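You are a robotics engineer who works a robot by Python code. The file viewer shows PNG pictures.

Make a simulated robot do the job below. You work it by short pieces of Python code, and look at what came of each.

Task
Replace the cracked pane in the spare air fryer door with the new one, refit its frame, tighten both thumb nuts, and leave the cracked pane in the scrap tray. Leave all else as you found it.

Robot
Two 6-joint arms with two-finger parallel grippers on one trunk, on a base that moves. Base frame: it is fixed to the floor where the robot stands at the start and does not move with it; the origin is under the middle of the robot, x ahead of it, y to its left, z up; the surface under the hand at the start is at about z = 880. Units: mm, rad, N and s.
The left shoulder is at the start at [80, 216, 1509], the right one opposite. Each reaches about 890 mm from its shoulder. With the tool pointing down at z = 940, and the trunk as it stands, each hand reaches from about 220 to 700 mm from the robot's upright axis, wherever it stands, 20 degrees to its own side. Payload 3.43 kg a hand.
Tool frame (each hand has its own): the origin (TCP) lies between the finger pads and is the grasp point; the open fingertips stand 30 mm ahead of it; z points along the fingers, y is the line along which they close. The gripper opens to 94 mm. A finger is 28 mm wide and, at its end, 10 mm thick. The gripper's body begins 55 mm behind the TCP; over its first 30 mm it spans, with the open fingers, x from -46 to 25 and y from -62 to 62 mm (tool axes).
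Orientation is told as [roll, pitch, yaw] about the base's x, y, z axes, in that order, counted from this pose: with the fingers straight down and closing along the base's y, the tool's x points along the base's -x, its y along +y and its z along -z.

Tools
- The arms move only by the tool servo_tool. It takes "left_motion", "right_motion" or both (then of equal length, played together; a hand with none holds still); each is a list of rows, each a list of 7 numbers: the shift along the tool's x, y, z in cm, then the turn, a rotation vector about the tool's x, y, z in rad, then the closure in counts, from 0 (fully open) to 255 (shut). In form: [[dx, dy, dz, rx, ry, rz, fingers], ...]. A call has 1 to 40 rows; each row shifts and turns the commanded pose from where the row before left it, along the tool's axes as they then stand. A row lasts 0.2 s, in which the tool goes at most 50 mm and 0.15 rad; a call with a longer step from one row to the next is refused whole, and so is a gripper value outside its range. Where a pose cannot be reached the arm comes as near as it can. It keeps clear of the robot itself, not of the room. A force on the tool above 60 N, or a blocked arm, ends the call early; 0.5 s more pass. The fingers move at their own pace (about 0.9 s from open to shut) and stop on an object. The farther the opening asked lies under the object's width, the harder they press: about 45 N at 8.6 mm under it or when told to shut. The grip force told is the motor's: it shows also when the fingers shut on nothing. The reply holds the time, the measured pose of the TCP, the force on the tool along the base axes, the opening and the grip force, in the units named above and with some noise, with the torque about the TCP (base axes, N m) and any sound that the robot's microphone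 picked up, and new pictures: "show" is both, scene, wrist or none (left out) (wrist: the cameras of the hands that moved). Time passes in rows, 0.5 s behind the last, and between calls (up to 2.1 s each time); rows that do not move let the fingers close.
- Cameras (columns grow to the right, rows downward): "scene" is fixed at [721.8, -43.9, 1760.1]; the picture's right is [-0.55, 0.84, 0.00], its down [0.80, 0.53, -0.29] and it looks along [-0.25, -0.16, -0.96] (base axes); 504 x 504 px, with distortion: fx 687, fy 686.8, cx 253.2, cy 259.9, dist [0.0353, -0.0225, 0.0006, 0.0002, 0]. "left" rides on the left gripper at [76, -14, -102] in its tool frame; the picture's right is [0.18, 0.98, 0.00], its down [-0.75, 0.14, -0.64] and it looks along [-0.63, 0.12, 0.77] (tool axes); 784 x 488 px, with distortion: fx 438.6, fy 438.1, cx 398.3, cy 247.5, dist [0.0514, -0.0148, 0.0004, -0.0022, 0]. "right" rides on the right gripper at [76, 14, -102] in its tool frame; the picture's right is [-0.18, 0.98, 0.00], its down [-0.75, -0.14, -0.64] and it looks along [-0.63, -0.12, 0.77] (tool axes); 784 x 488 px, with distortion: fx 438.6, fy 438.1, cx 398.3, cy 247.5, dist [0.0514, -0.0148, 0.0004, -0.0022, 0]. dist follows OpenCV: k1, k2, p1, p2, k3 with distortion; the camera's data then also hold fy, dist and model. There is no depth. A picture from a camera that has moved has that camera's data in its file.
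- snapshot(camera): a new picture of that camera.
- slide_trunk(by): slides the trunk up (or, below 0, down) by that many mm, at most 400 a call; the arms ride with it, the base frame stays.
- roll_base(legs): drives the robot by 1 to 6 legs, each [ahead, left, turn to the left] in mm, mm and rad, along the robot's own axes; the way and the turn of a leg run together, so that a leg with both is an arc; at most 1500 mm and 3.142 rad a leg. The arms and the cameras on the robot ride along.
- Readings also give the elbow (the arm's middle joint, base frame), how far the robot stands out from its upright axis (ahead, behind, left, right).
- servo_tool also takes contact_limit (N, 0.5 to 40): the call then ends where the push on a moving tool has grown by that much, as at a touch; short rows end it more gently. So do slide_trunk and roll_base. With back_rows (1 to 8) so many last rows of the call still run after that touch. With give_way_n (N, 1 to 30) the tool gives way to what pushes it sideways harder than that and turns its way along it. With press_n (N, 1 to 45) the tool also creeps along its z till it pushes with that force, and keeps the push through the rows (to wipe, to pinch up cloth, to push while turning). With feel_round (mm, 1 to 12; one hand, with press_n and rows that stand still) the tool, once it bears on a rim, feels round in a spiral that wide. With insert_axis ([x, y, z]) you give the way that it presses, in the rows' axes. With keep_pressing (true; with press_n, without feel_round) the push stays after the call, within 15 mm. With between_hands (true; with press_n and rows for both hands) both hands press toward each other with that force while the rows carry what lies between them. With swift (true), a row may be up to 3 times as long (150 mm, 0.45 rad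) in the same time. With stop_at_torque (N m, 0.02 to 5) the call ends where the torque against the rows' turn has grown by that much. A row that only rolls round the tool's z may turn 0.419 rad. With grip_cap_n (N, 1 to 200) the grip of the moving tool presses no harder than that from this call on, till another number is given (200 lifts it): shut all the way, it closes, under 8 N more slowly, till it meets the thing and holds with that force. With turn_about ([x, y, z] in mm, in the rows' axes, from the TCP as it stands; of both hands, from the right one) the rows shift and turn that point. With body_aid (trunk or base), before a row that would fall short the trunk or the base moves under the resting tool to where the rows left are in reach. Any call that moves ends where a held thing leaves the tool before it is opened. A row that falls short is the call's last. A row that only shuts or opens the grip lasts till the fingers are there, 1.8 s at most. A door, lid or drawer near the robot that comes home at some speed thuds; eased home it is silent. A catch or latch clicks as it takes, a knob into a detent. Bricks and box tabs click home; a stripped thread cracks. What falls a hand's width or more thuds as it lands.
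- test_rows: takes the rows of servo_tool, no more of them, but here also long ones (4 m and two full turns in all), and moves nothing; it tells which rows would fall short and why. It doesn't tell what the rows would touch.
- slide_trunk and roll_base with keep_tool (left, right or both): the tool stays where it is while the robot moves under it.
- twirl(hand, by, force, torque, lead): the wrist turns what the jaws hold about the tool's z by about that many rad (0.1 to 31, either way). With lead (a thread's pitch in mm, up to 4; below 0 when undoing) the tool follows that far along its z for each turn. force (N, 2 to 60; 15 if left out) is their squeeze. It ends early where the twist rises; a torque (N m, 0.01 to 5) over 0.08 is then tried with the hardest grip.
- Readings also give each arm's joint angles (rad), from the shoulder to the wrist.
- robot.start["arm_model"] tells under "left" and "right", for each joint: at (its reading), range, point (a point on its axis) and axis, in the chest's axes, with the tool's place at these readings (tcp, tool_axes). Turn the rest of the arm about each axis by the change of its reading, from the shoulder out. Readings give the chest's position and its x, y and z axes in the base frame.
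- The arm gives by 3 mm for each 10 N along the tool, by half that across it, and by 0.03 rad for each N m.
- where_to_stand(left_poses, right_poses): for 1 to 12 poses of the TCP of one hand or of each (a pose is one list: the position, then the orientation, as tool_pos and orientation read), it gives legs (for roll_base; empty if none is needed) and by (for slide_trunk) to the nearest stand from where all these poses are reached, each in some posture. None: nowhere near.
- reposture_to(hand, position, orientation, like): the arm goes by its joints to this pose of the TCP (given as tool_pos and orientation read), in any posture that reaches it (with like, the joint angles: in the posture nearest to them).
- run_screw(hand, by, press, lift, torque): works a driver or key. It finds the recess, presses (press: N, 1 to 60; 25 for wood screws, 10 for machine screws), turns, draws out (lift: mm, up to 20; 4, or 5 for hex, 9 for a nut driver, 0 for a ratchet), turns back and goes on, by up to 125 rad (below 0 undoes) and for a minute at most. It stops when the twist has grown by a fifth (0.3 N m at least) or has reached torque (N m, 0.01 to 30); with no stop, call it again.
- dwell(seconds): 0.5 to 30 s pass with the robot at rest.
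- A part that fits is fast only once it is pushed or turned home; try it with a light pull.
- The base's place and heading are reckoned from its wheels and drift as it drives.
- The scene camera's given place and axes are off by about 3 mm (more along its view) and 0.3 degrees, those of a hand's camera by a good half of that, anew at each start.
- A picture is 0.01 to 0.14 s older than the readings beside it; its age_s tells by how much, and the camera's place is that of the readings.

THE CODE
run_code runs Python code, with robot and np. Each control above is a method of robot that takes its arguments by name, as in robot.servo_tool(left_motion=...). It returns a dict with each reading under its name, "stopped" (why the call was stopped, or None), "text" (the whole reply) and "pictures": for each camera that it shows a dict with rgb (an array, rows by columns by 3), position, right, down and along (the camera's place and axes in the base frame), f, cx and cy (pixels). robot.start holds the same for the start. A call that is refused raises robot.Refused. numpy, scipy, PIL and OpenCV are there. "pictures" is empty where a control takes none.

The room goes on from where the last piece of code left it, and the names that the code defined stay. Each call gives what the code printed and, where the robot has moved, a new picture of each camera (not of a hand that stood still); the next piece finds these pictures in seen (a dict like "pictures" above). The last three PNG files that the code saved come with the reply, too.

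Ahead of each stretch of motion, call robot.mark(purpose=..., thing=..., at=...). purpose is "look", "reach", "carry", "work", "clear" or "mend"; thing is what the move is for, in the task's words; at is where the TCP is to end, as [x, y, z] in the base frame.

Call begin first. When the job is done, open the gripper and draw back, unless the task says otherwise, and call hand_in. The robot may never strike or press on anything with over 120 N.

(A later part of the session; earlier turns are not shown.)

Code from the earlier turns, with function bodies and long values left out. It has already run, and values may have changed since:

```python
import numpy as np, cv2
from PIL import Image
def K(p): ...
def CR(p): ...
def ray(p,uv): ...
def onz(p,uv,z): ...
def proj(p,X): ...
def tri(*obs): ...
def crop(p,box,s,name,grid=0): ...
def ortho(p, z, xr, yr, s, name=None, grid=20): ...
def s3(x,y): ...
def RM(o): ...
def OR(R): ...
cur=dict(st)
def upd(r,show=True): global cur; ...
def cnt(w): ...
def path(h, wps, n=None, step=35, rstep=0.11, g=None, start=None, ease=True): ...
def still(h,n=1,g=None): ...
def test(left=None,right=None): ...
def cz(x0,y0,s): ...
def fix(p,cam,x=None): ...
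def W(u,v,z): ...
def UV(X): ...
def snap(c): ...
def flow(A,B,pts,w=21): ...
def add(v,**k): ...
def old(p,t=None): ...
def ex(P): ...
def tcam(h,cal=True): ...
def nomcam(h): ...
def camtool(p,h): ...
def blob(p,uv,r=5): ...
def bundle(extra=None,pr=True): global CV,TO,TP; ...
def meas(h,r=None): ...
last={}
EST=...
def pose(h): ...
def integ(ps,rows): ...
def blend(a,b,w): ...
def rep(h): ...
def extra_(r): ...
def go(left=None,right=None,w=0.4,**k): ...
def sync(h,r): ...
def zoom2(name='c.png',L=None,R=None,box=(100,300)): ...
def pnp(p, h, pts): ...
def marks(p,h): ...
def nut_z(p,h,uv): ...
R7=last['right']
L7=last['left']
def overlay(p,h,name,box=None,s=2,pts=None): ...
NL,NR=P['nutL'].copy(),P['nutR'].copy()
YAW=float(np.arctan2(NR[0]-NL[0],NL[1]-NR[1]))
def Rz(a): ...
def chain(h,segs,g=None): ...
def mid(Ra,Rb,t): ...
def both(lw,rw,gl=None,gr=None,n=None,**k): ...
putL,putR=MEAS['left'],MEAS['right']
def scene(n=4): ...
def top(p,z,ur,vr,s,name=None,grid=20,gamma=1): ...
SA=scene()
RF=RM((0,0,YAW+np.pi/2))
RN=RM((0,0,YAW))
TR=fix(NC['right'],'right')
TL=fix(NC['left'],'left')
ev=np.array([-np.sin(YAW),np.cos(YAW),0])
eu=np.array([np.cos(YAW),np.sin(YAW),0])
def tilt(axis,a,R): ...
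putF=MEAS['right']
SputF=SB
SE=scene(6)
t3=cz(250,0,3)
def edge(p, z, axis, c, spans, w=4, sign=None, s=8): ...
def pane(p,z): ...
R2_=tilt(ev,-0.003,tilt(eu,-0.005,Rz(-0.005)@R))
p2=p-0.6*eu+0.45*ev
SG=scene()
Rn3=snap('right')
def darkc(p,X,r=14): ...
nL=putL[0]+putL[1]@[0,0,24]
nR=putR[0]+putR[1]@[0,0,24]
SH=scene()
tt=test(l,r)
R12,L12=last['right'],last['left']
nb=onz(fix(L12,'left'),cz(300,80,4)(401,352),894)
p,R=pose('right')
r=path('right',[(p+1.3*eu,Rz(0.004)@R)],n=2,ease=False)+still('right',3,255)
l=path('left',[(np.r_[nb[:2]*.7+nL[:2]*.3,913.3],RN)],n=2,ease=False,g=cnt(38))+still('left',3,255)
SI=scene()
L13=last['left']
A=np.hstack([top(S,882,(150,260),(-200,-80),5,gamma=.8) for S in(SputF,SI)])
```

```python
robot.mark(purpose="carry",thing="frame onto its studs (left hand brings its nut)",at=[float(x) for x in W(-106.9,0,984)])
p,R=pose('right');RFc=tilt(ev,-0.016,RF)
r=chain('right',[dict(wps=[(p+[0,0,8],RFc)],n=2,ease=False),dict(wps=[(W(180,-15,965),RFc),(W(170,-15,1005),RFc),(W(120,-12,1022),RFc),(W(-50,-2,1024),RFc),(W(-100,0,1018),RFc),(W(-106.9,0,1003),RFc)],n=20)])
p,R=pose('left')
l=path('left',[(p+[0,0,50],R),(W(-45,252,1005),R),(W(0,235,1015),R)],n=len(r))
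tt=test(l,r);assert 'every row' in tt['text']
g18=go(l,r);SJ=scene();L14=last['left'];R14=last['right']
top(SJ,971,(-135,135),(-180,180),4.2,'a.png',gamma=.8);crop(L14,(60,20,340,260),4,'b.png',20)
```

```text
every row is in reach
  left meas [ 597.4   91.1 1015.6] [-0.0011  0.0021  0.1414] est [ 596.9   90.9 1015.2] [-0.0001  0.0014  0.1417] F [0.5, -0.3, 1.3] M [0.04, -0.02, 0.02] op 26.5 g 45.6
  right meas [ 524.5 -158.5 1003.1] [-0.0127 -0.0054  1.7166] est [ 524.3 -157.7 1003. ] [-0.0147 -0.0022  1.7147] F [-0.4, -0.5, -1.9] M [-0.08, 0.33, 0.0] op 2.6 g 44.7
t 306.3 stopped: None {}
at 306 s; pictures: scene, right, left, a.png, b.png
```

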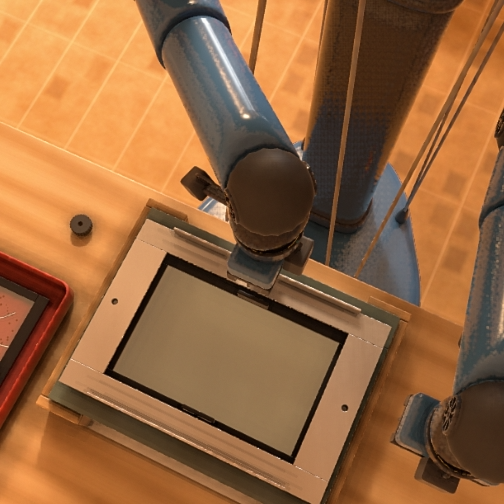

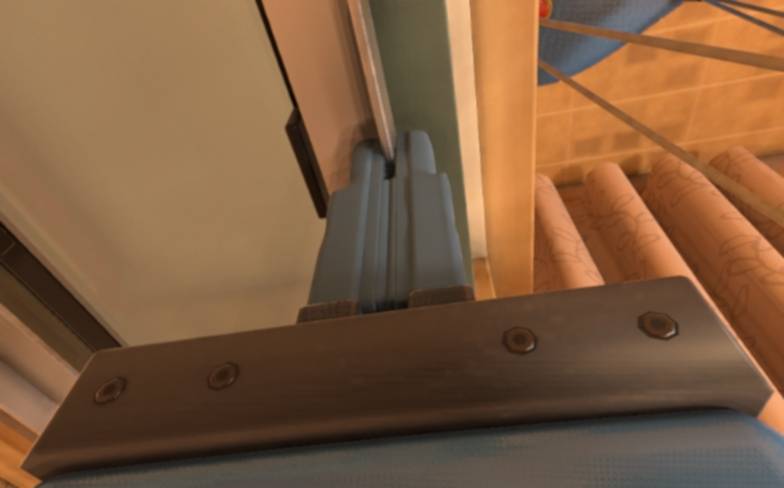

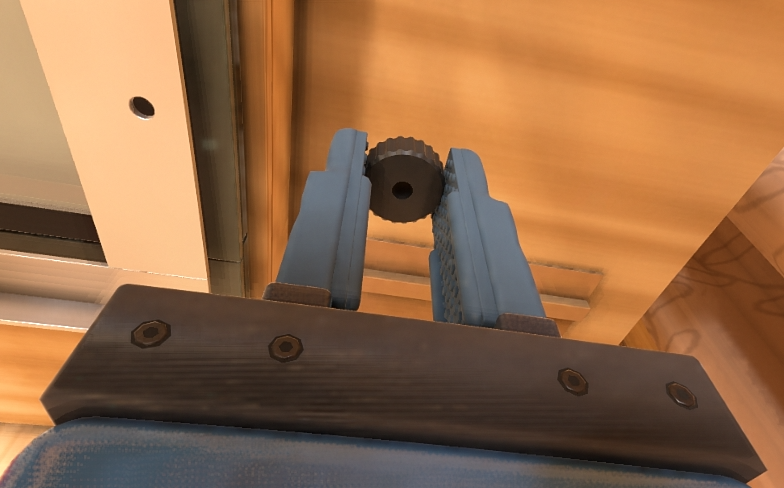

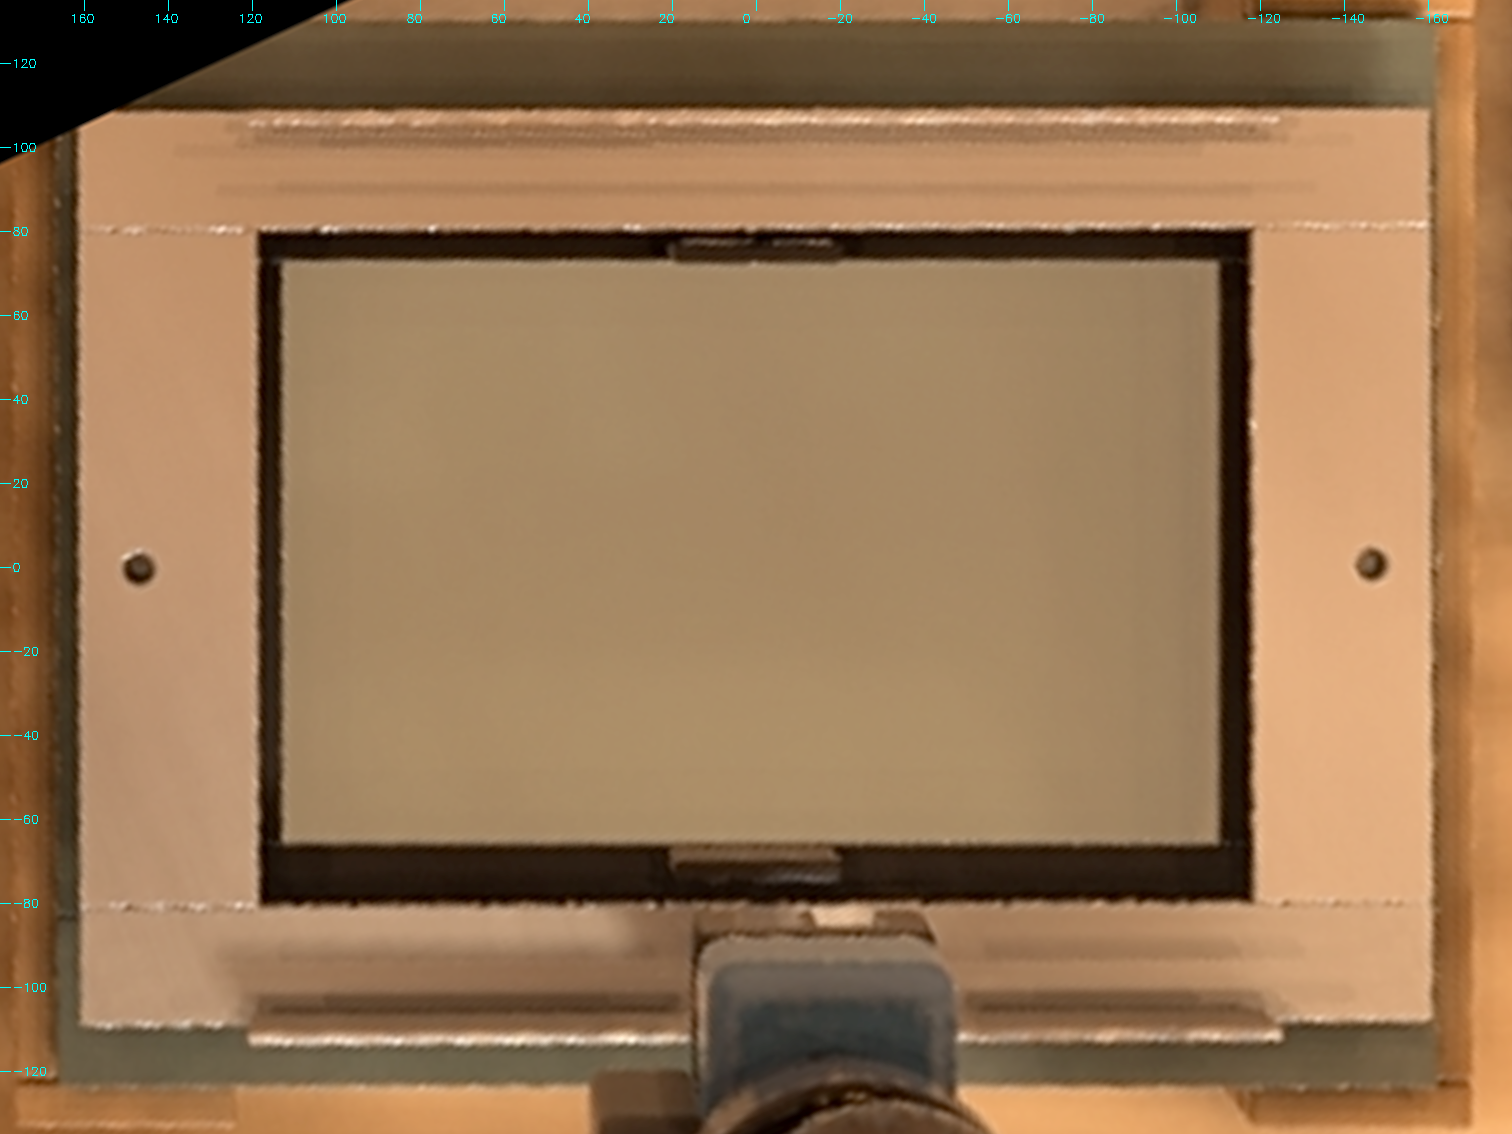

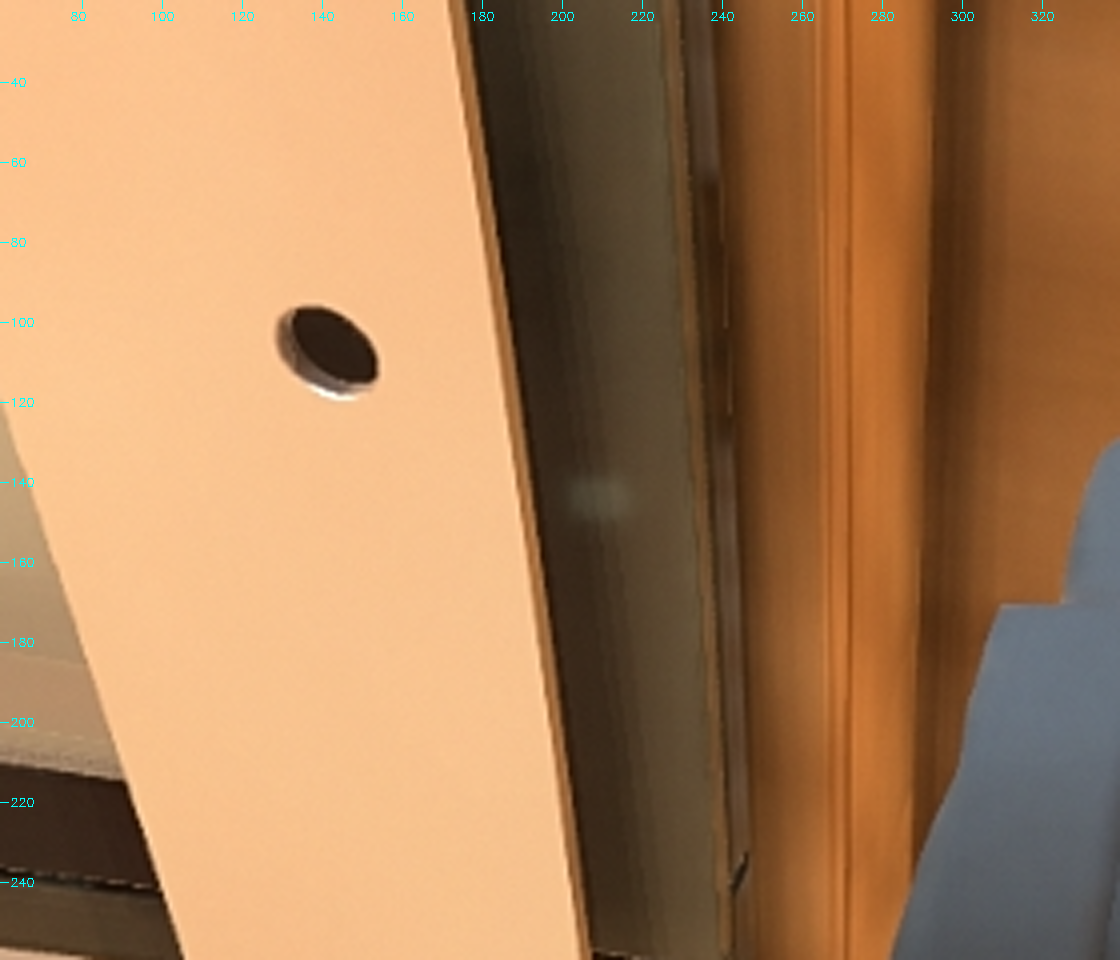

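```python
def frame(p,z):
    e=dict(far=edge(p,z,'u',80,[(45,105),(-105,-45)],w=3),near=edge(p,z,'u',-80,[(55,105),(-105,-70)],w=3),left=edge(p,z,'v',118.5,[(15,60),(-60,-15)],w=2.5),right=edge(p,z,'v',-118.5,[(15,60),(-60,-15)],w=2.5),lo=edge(p,z,'v',160.8,[(15,60),(-60,-15)],w=2.5),ro=edge(p,z,'v',-160.8,[(15,60),(-60,-15)],w=2.5))
    cu=(e['far'].mean()+e['near'].mean())/2;cv=(e['left'].mean()+e['right'].mean()+e['lo'].mean()+e['ro'].mean())/4
    yaw=np.mean([-(e['far'][0]-e['far'][1])/150,-(e['near'][0]-e['near'][1])/167])
    print(z,{k:v.tolist() for k,v in e.items()},'centre',round(cu,2),round(cv,2),'size',round(e['far'].mean()-e['near'].mean(),2),round(e['lo'].mean()-e['ro'].mean(),2),'yaw',round(yaw,4))
frame(SA,952.2)
for z in(970,971,972):frame(SJ,z)
k=cz(60,20,4);print('left hole',UV(tri((fix(L14,'left'),k(328,353)),(SJ,proj(SJ,W(-.2,146.7,971))[0]))[0]))
```

```text
952.2 {'far': [80.39, 80.52], 'near': [-80.32, -80.12], 'left': [118.59, 118.59], 'right': [-118.4, -118.46], 'lo': [161.03, 161.04], 'ro': [-161.06, -161.06]} centre 0.12 0.03 size 160.68 322.1 yaw 0.001
970 {'far': [80.15, 80.51], 'near': [-80.66, -79.92], 'left': [118.81, 118.62], 'right': [-117.95, -118.39], 'lo': [161.49, 161.27], 'ro': [-160.79, -161.08]} centre 0.02 0.25 size 160.62 322.32 yaw 0.0034
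971 {'far': [80.19, 80.55], 'near': [-80.43, -79.68], 'left': [118.76, 118.58], 'right': [-117.7, -118.14], 'lo': [161.39, 161.17], 'ro': [-160.48, -160.77]} centre 0.16 0.35 size 160.43 321.9 yaw 0.0034
972 {'far': [80.22, 80.58], 'near': [-80.19, -79.44], 'left': [118.71, 118.53], 'right': [-117.45, -117.88], 'lo': [161.29, 161.07], 'ro': [-160.18, -160.47]} centre 0.29 0.45 size 160.22 321.5 yaw 0.0034
left hole [ -0.2 146.4 972.5]
at 306 s; pictures: none, as the robot has not moved
```

```python
p,R=pose('right');R2_=Rz(-0.002)@R
r=path('right',[(np.r_[p[:2],979.5],R2_)],n=12,ease=False)
g19=go(None,r,contact_limit=3.5);SK=scene();L15=snap('left')
frame(SK,952.2);top(SK,952.2,(-135,135),(-180,180),4.2,'a.png',gamma=.8);crop(L15,(60,20,340,260),4,'b.png',20)
```

```text
right meas [ 523.8 -157.8  983.7] [-0.013   0.0023  1.7153] est [ 523.8 -157.8  983.7] [-0.013   0.0023  1.7153] F [0.0, 0.7, -1.5] M [-0.14, 0.28, 0.0] op 2.6 g 45.2
t 309.2 stopped: stopped in row 12 (right hand): the force on the tool changed by as much as was asked; the commanded pose now lies on the row's line, as far along as the tool got {'stopped in row 12 (right hand)': "the force on the tool changed by as much as was asked; the commanded pose now lies on the row's line, as far along as the tool got"}
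952.2 {'far': [80.21, 80.49], 'near': [-80.72, -80.1], 'left': [119.74, 119.59], 'right': [-117.28, -117.4], 'lo': [162.15, 161.96], 'ro': [-159.94, -160.13]} centre -0.03 1.09 size 160.76 322.09 yaw 0.0028
at 309 s; pictures: scene, right, a.png, b.png
```

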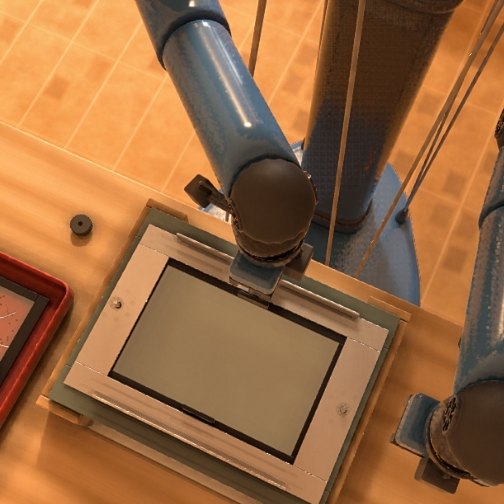

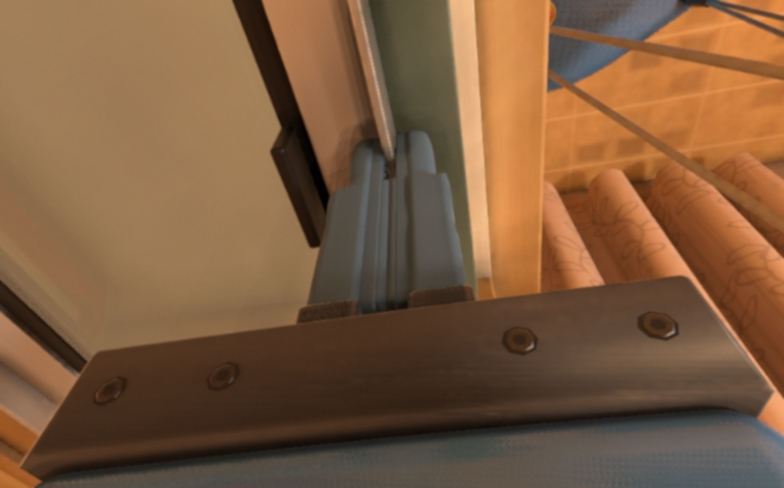

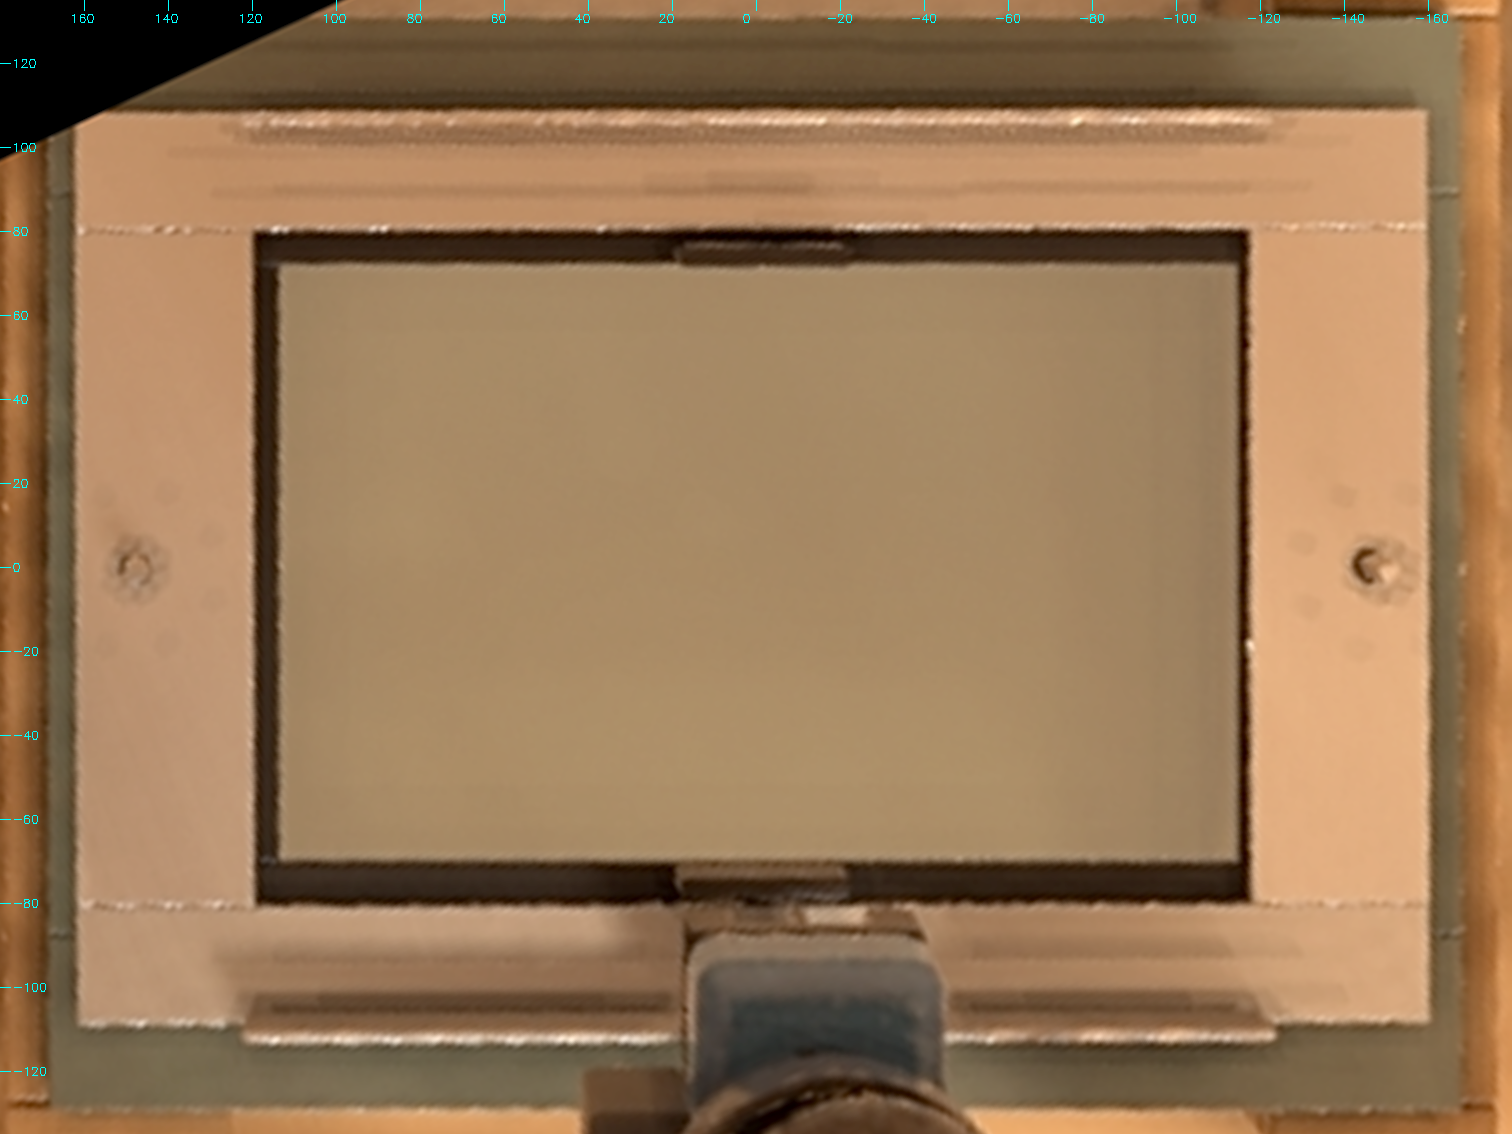

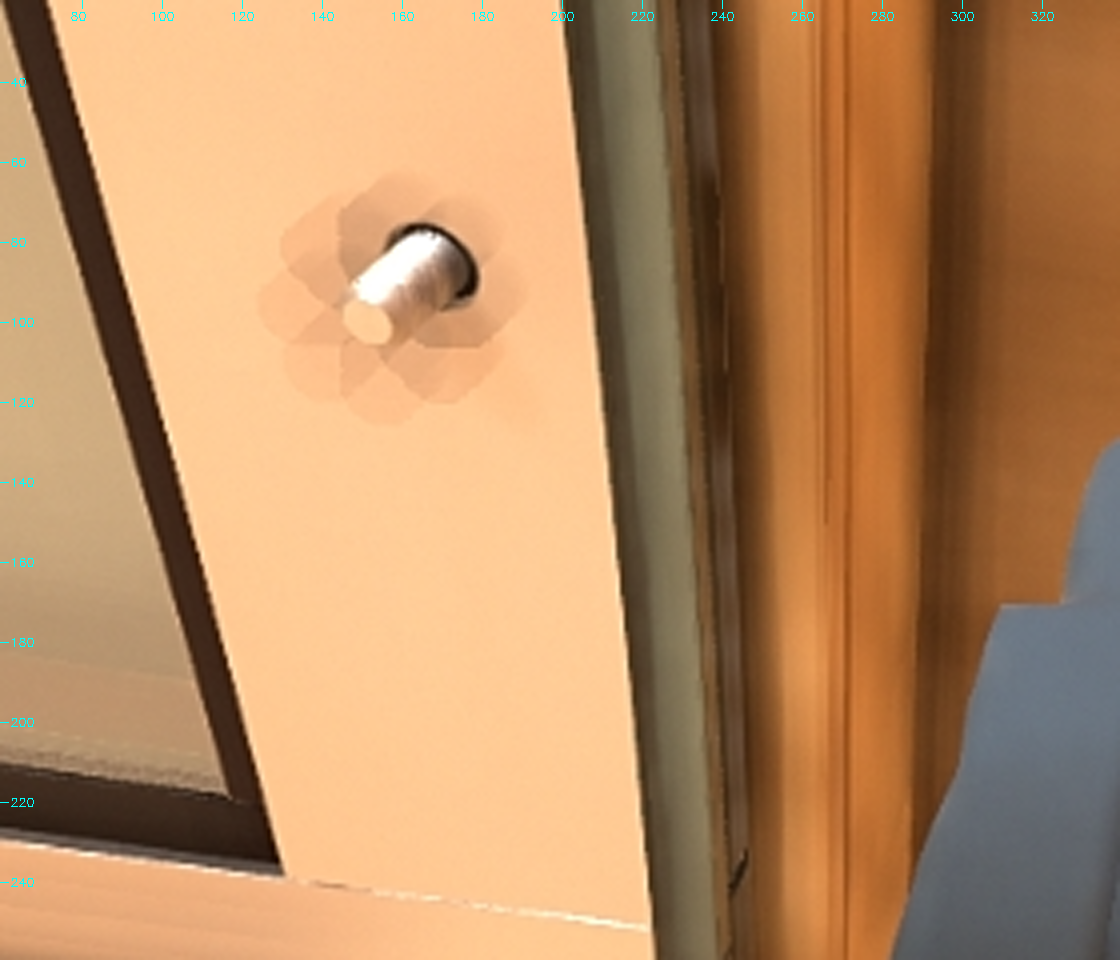

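```python
print('stud top',[onz(fix(L15,'left'),k(367,323),z).round(1) for z in(963,964,965)],NL.round(1))
robot.mark(purpose="clear",thing="frame",at=[float(x) for x in W(-106.9,0,1010)])
p,R=pose('right')
r=path('right',[(p-0.7*ev+[0,0,-0.5],R)],n=1)+still('right',2,cnt(22));r+=path('right',[(p+[0,0,26],RF)],n=2,g=cnt(22),start=integ(pose('right'),r),ease=False)
go(None,r)
offs=RN@np.array([1.3,0,0])
r=path('right',[(W(-102,-90,1019),RF),(W(-88,-228,1008),RF),(np.r_[nR[:2],965],RF),(np.r_[nR[:2],930],RF)],n=15,g=cnt(44))
l=path('left',[(np.r_[NL[:2],1013]-offs+20*ev,RN),(np.r_[NL[:2],1003]-offs,RN)],n=8);l+=still('left',len(r)-len(l))
tt=test(l,r);assert 'every row' in tt['text']
robot.mark(purpose="carry",thing="left thumb nut onto its stud (right hand reaches for its nut)",at=[float(NL[0]),float(NL[1]),990])
g20=go(l,r);L16,R16=last['left'],last['right'];zoom2(box=(60,260))
overlay(L16,'left','a.png',(330,70,470,210),7,pts={'base':np.r_[NL[:2],952.2],'edge':np.r_[NL[:2],952.2]-4*eu,'el':np.r_[NL[:2],952.2]+4*ev,'er':np.r_[NL[:2],952.2]-4*ev})
```

```text
stud top [array([610.4,   2.1, 963. ]), array([609.9,   2.5, 964. ]), array([609.3,   2.9, 965. ])] [609.2   3.1 967.1]
  right meas [ 524.1 -157.6 1010.3] [-0.0012 -0.0043  1.7112] est [ 523.9 -157.7 1010. ] [-0.0005 -0.0017  1.7126] F [0.0, -0.6, -0.5] M [-0.02, 0.0, 0.01] op 22.4 g 0.0
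t 310.9 stopped: None {}
every row is in reach
  left meas [ 611.2    4.2 1005.7] [-0.0009  0.0008  0.1425] est [ 610.8    3.6 1004.1] [-0.0003  0.0003  0.1426] F [0.0, 0.8, -0.5] M [0.0, 0.02, 0.02] op 26.4 g 45.2
  right meas [ 582.3 -411.6  931.4] [-0.0002 -0.0048  1.7152] est [ 583.1 -411.6  930.6] [-0.0001 -0.0019  1.7142] F [0.2, 0.1, 1.0] M [-0.02, -0.03, 0.01] op 44.7 g 0.0
t 314.8 stopped: None {}
at 315 s; pictures: scene, right, left, c.png, a.png
```

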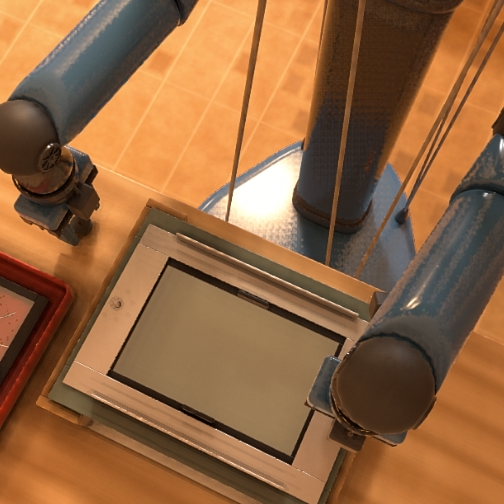

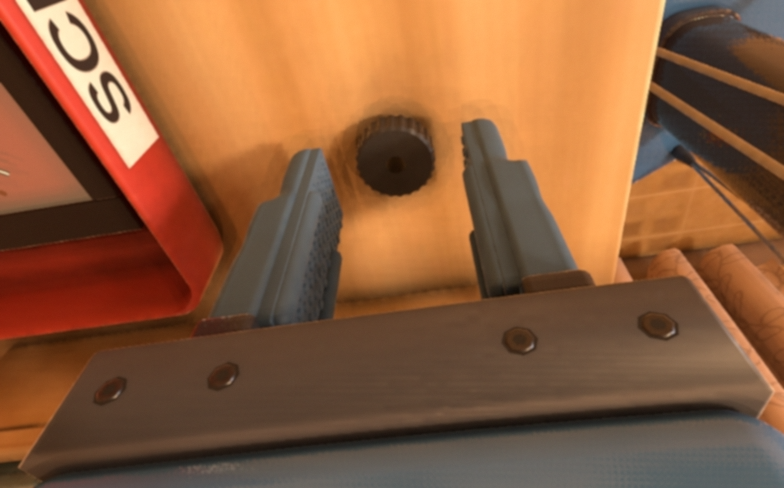

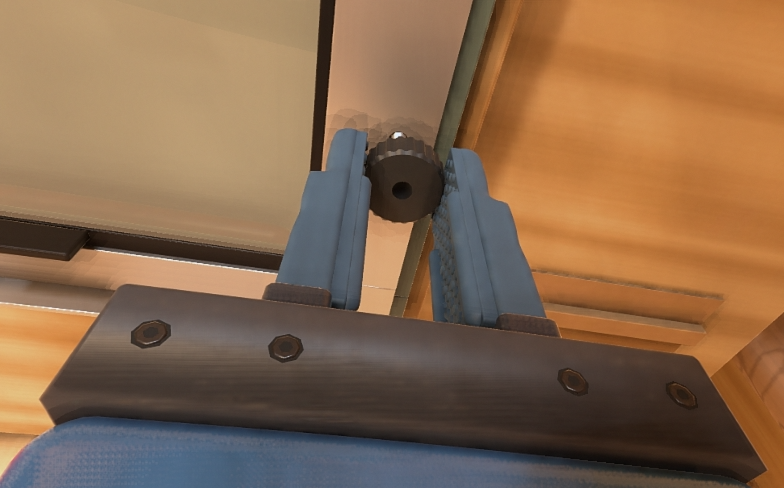

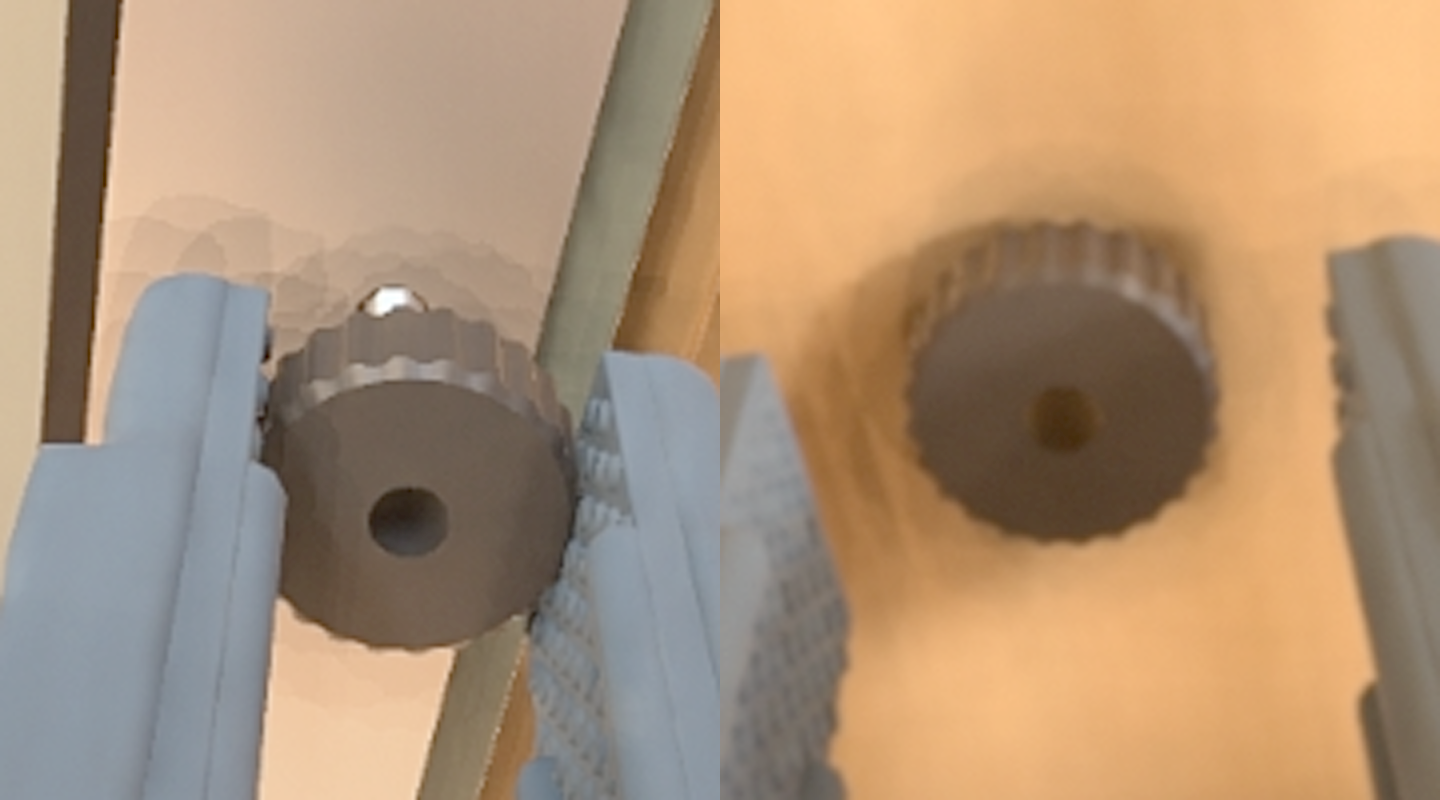

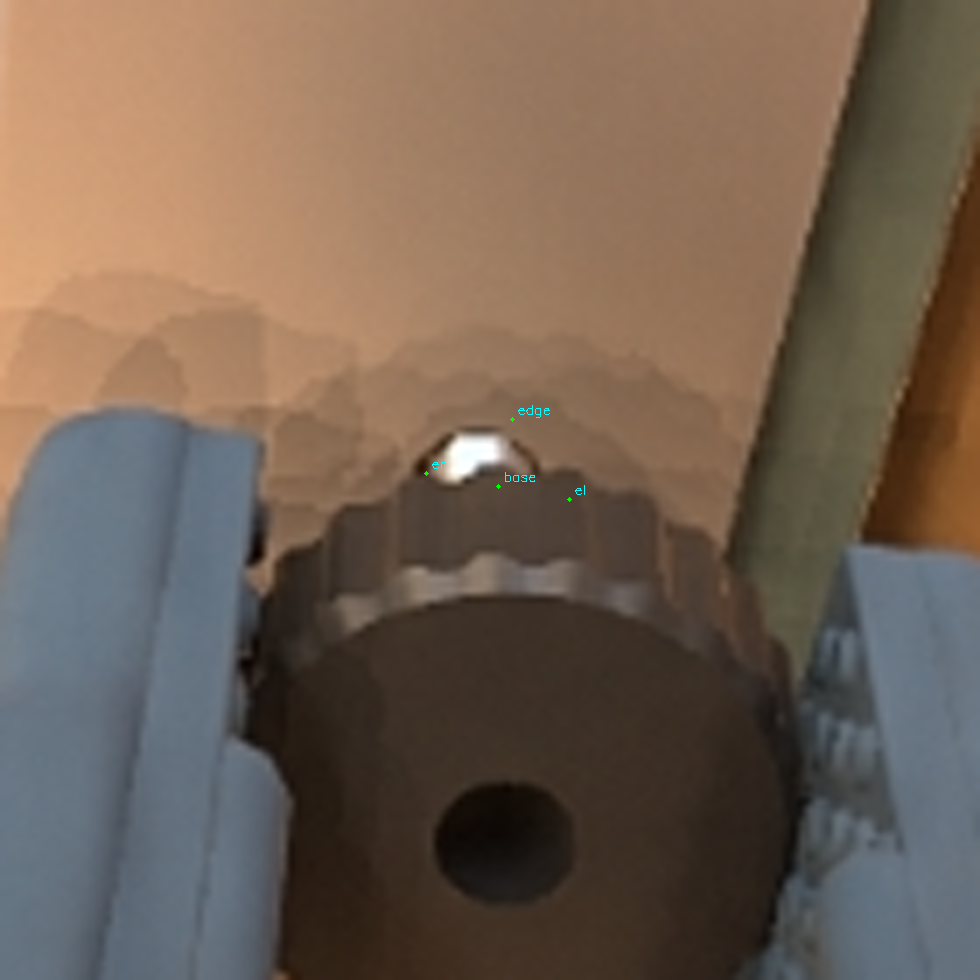

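```python
k7=cz(330,70,7);SL=scene()
for zt in(51.5,52.3,53.3):print('hole in tool',onz(TL,k7(478,496),zt).round(2))
print('nut in tool',[onz(TL,k7(504,843),zt).round(2) for zt in(19,19.5,20)])
print(cur['left_tool_pos'],camtool(L16,'left')[0].round(1))
print('edges',edge(SL,952.2,'u',80,[(45,105),(-105,-45)],w=3),edge(SL,952.2,'u',-80,[(30,60),(-105,-70)],w=3),edge(SL,952.2,'v',-118.5,[(15,60),(-60,-15)],w=2.5),edge(SL,952.2,'v',-160.8,[(15,60),(-60,-15)],w=2.5))
q=fix(L16,'left');print('L16 edges',edge(q,952.2,'v',160.8,[(-45,-20)],w=3),edge(q,952.2,'v',118.5,[(-45,-20)],w=3),edge(q,952.2,'u',80,[(60,90)],w=3))
nbr=onz(fix(R16,'right'),cz(310,60,4)(1064-720,419),894);print(nbr.round(1),nR.round(1),onz(TR,cz(310,60,4)(1064-720,419),930.8-894).round(1))
```

```text
hole in tool [ 2.41 -1.61 51.5 ]
hole in tool [ 2.02 -1.54 52.3 ]
hole in tool [ 1.54 -1.45 53.3 ]
nut in tool [array([ 1.27, -0.09, 19.  ]), array([ 0.96, -0.03, 19.5 ]), array([ 0.65,  0.03, 20.  ])]
[611.1, 4.8, 1005.4] [ 611.3    3.9 1005.8]
edges [80.86 80.61] [-79.94 -80.14] [-118.34 -118.18] [-161.06 -160.91]
L16 edges [159.58] [117.43] [80.72]
[ 582.9 -410.4  894. ] [ 583.6 -411.6  889.6] [-0.5 -0.8 36.8]
at 315 s; pictures: none, as the robot has not moved
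```

```python
p,R=pose('left')
l=path('left',[(p-0.7*eu-1.4*ev+[0,0,-4],R)],n=2,ease=False)+still('left',3)
r=path('right',[(np.r_[nbr[:2]*.6+nR[:2]*.4,913.2],RF)],n=2,ease=False,g=cnt(38))+still('right',3,255)
g21=go(l,r);L17,R17=last['left'],last['right']
p,R=pose('left')
g22=go(path('left',[(np.r_[p[:2],985.5],R)],n=8,ease=False),None,contact_limit=4);L18=last['left']
zoom2('a.png',L17,R17);zoom2('b.png',L18,R7)
```

```text
left meas [ 610.1    2.5 1000.6] [-0.0005  0.002   0.143 ] est [ 610.2    2.3 1000.3] [-0.0004  0.001   0.1428] F [0.3, 0.3, -0.2] M [0.01, -0.02, -0.02] op 26.4 g 45.0
  right meas [ 582.8 -410.4  912.7] [-0.0045  0.0044  1.713 ] est [ 583.1 -410.7  913. ] [-0.0018  0.0017  1.7133] F [0.6, -0.1, 0.4] M [0.02, 0.01, 0.01] op 26.3 g 44.8
t 316.4 stopped: None {'left_mean force': [0.14, -0.56, -0.13], 'right_mean force': [0.03, 0.14, 0.43]}
  left meas [610.3   2.6 990.2] [-0.0005  0.0001  0.1416] est [610.3   2.6 990.2] [-0.0005  0.0001  0.1416] F [-0.5, 0.7, 1.1] M [-0.01, -0.01, -0.01] op 26.4 g 45.3
t 318.2 stopped: stopped in row 6 (left hand): the force on the tool changed by as much as was asked; the commanded pose now lies on the row's line, as far along as the tool got {'stopped in row 6 (left hand)': "the force on the tool changed by as much as was asked; the commanded pose now lies on the row's line, as far along as the tool got"}
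at 318 s; pictures: scene, right, left, a.png, b.png
```

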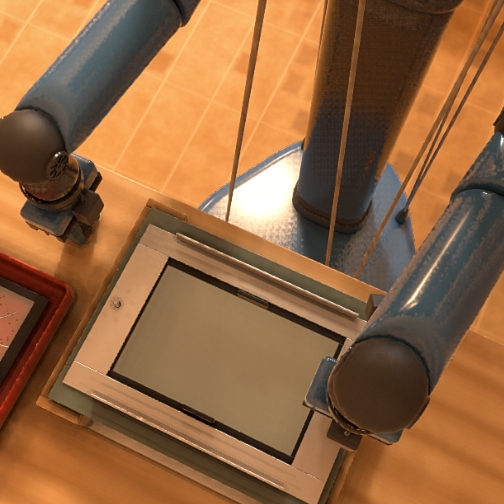

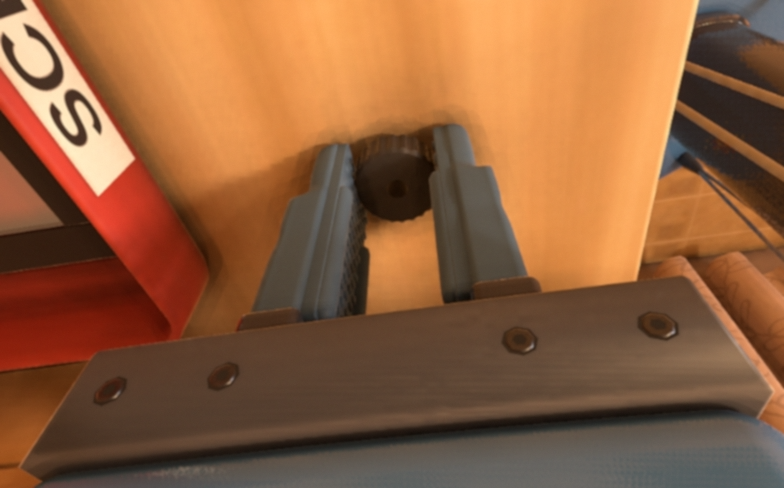

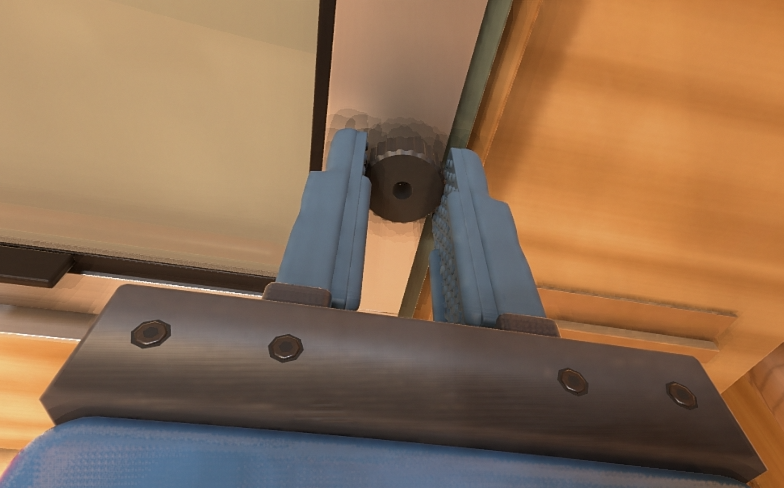

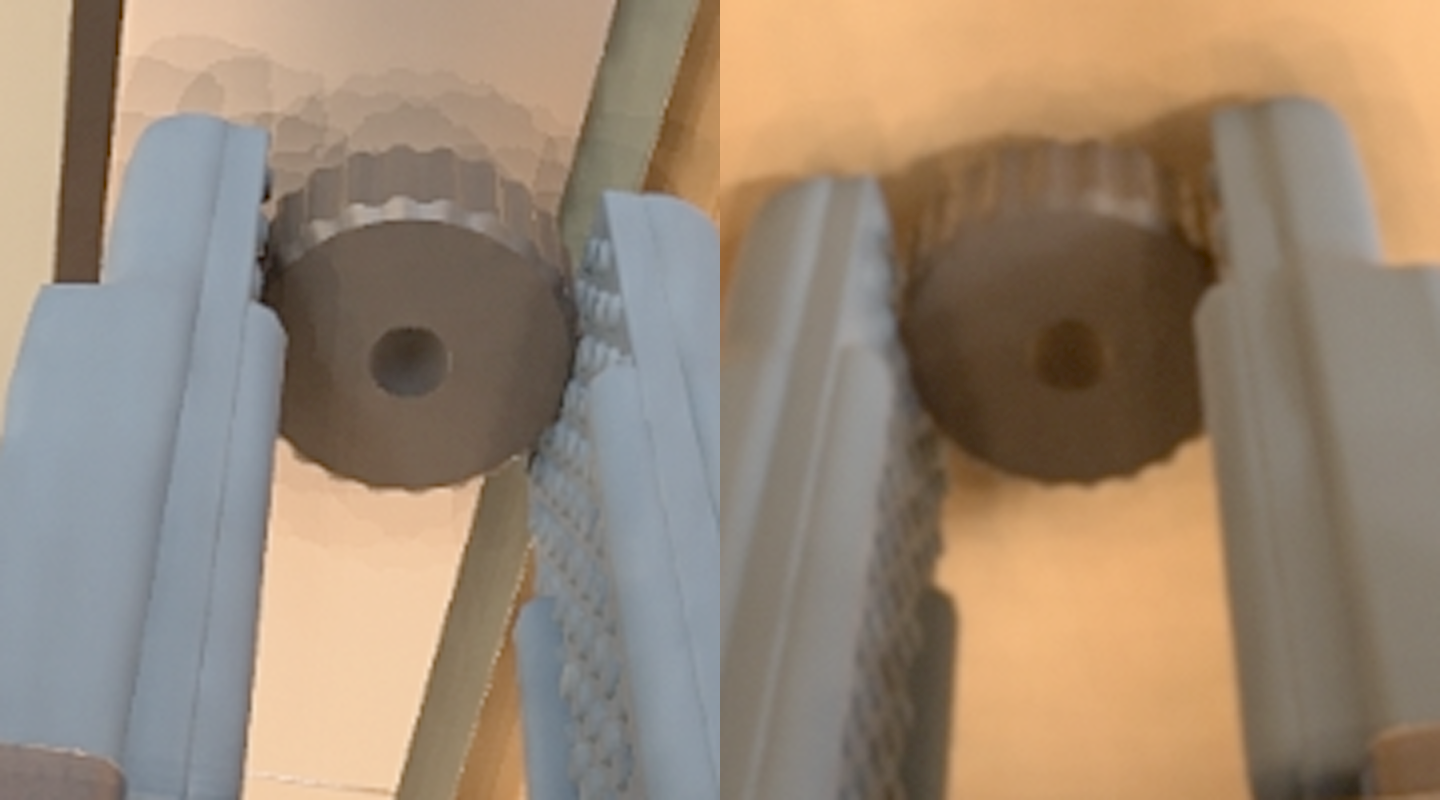

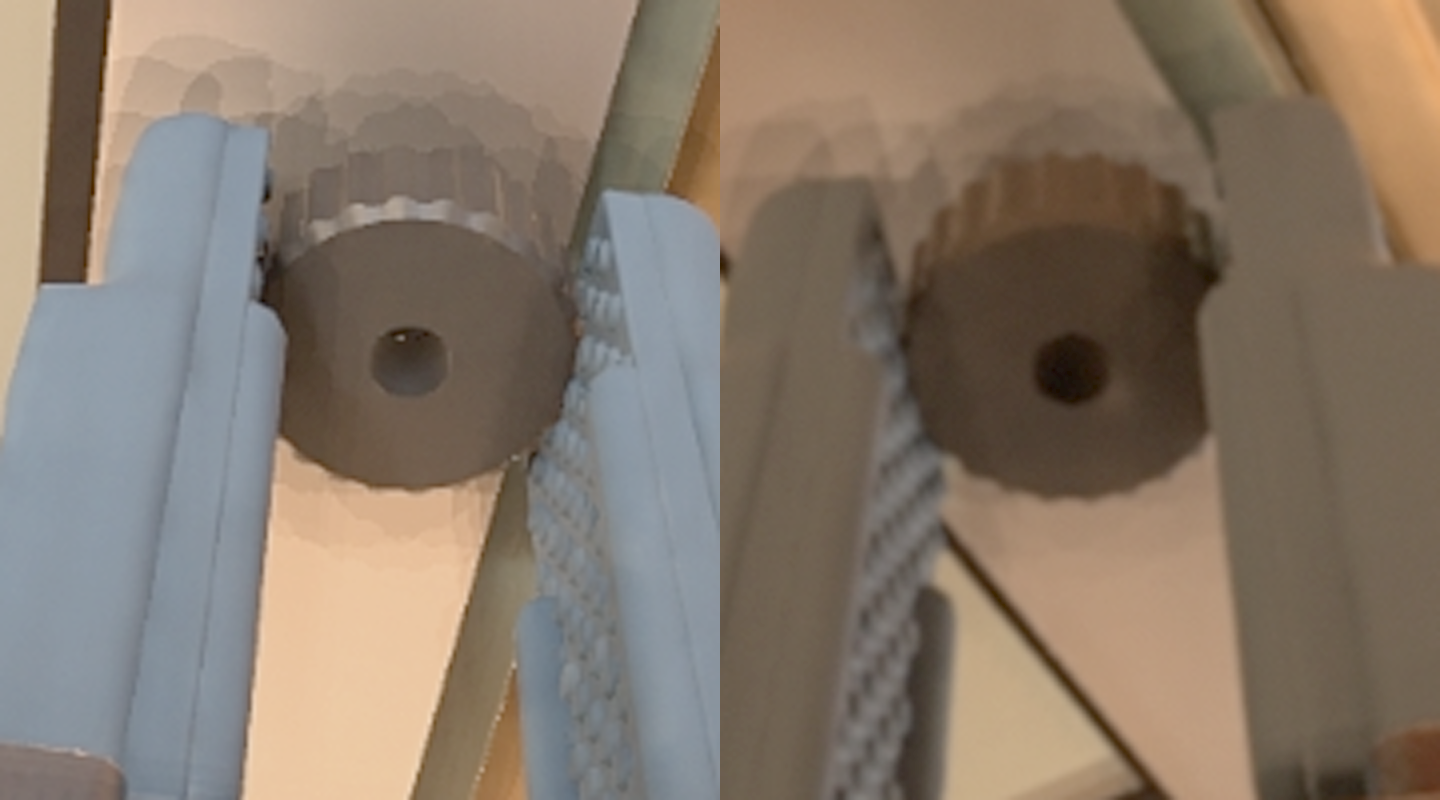

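```python
nt=onz(TR,cz(310,100,4)(349,354),19.2);print(nt.round(2))
offs=RF@np.array([nt[0],0,0]);p,R=pose('right')
r=path('right',[(p+[0,0,50],R),(W(-62,-228,1008),RF),(np.r_[NR[:2],1012]-offs-10*ev-6*eu,RF),(np.r_[NR[:2],1004.5]-offs,RF)],n=13)
robot.mark(purpose="carry",thing="right thumb nut onto its stud",at=[float(NR[0]),float(NR[1]),990])
g23=go(None,r);R18=last['right']
overlay(R18,'right','a.png',(330,70,470,210),7,pts={'base':np.r_[NR[:2],952.2],'e':np.r_[NR[:2],952.2]-4*eu,'e2':np.r_[NR[:2],952.2]+4*eu,'er':np.r_[NR[:2],952.2]-4*ev})
print(cur['right_tool_pos'],camtool(R18,'right')[0].round(1))
```

```text
[ 0.58 -0.1  19.2 ]
  right meas [ 650.5 -287.1 1003.2] [-0.0011  0.0053  1.7125] est [ 650.7 -286.6 1004. ] [-0.0004  0.0021  1.7131] F [0.3, 0.3, 0.3] M [-0.01, 0.03, -0.02] op 26.3 g 44.8
t 321.0 stopped: None {}
[650.4, -286.1, 1004.3] [ 650.6 -287.5 1002.7]
at 321 s; pictures: scene, right, a.png
```

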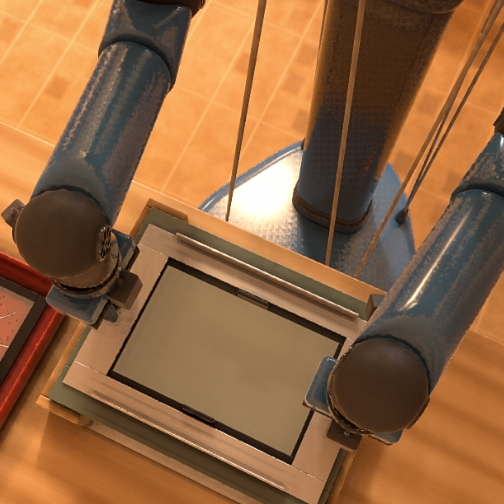

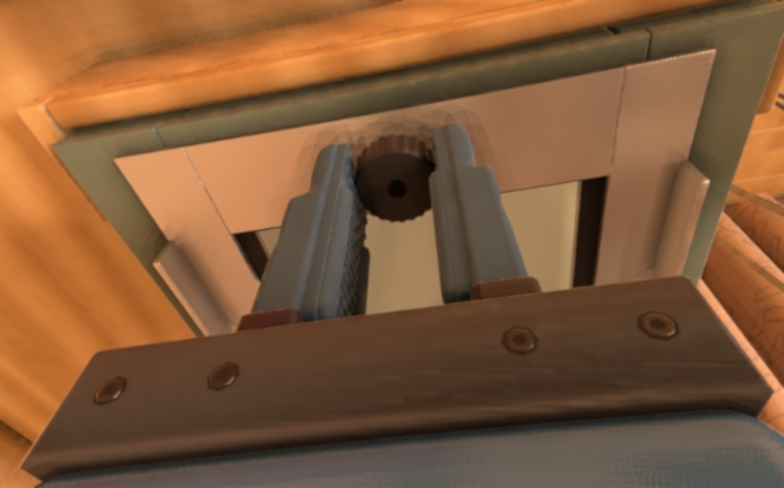

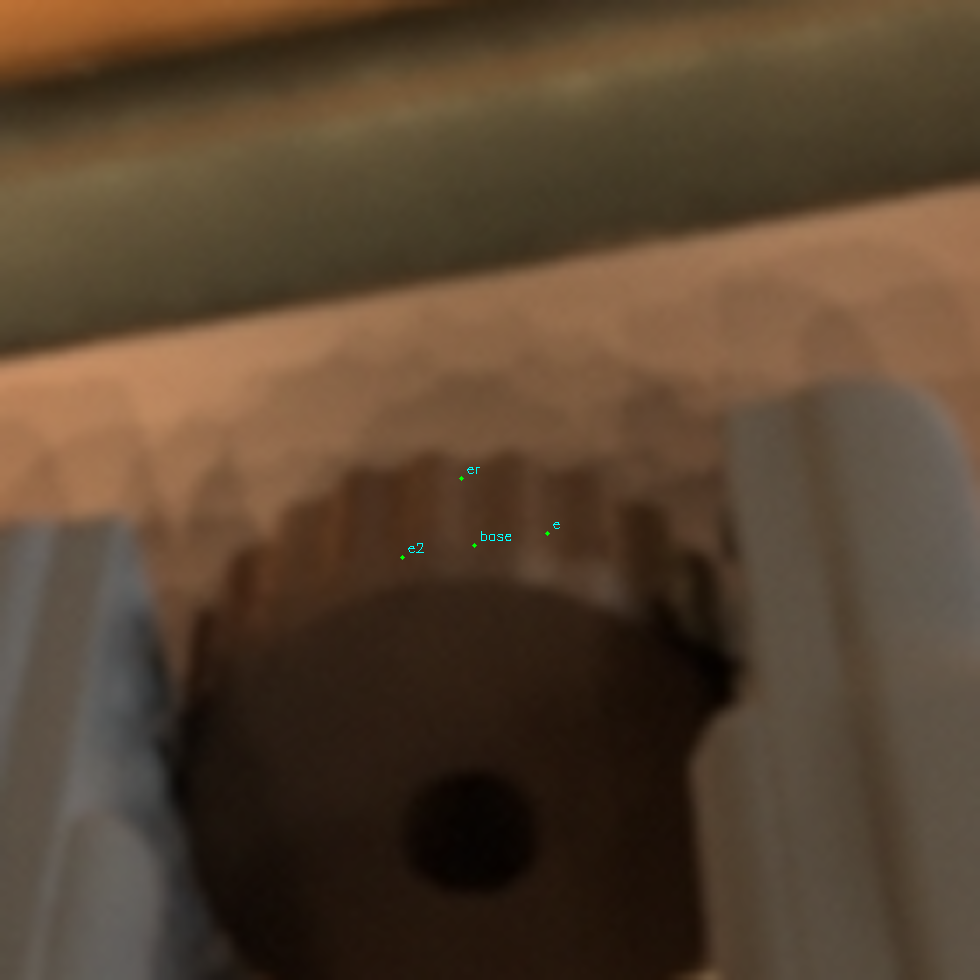

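```python
q=fix(R18,'right')
for z in(951,952.2,953.5):
    eo=edge(q,z,'v',-160.8,[(50,75),(-75,-50)],w=4);ei=edge(q,z,'v',-118.5,[(68,78),(-75,-55)],w=4);ef=edge(q,z,'u',108.5,[(-157,-135)],w=4);en=edge(q,z,'u',-108.5,[(-157,-135)],w=4);eif=edge(q,z,'u',80,[(-114,-100)],w=3);ein=edge(q,z,'u',-80,[(-114,-90)],w=3)
    print(z,eo,ei,ef,en,eif,ein,'len',ef-en,'mid',(ef+en)/2,(eif+ein)/2)
print('scene',edge(SL,952.2,'u',108.5,[(-157,-135)],w=3),edge(SL,952.2,'u',-108.5,[(-157,-135)],w=3),edge(SA,952.2,'u',108.5,[(-157,-135)],w=3),edge(SA,952.2,'u',-108.5,[(-157,-135)],w=3))
t_,R_=camtool(R18,'right');print('nut bottom',UV(t_+R_@[nt[0],nt[1],34]),'stud',UV(NR))
top(q,952.2,(-125,125),(-185,-85),5,'a.png')
```

```text
951 [-160.57 -160.61] [-118.12 -118.62] [108.74] [-108.6] [80.43] [-80.3] len [217.34] mid [0.07] [0.065]
952.2 [-161.04 -161.09] [-118.91 -119.52] [107.78] [-107.88] [79.69] [-79.8] len [215.66] mid [-0.05] [-0.055]
953.5 [-161.56 -161.61] [-119.78 -120.43] [106.74] [-107.09] [78.89] [-79.26] len [213.83] mid [-0.175] [-0.185]
scene [108.77] [-108.69] [108.8] [-108.56]
nut bottom [  -0.2 -147.9  968.7] stud [   0.  -146.4  967.2]
at 321 s; pictures: a.png
```

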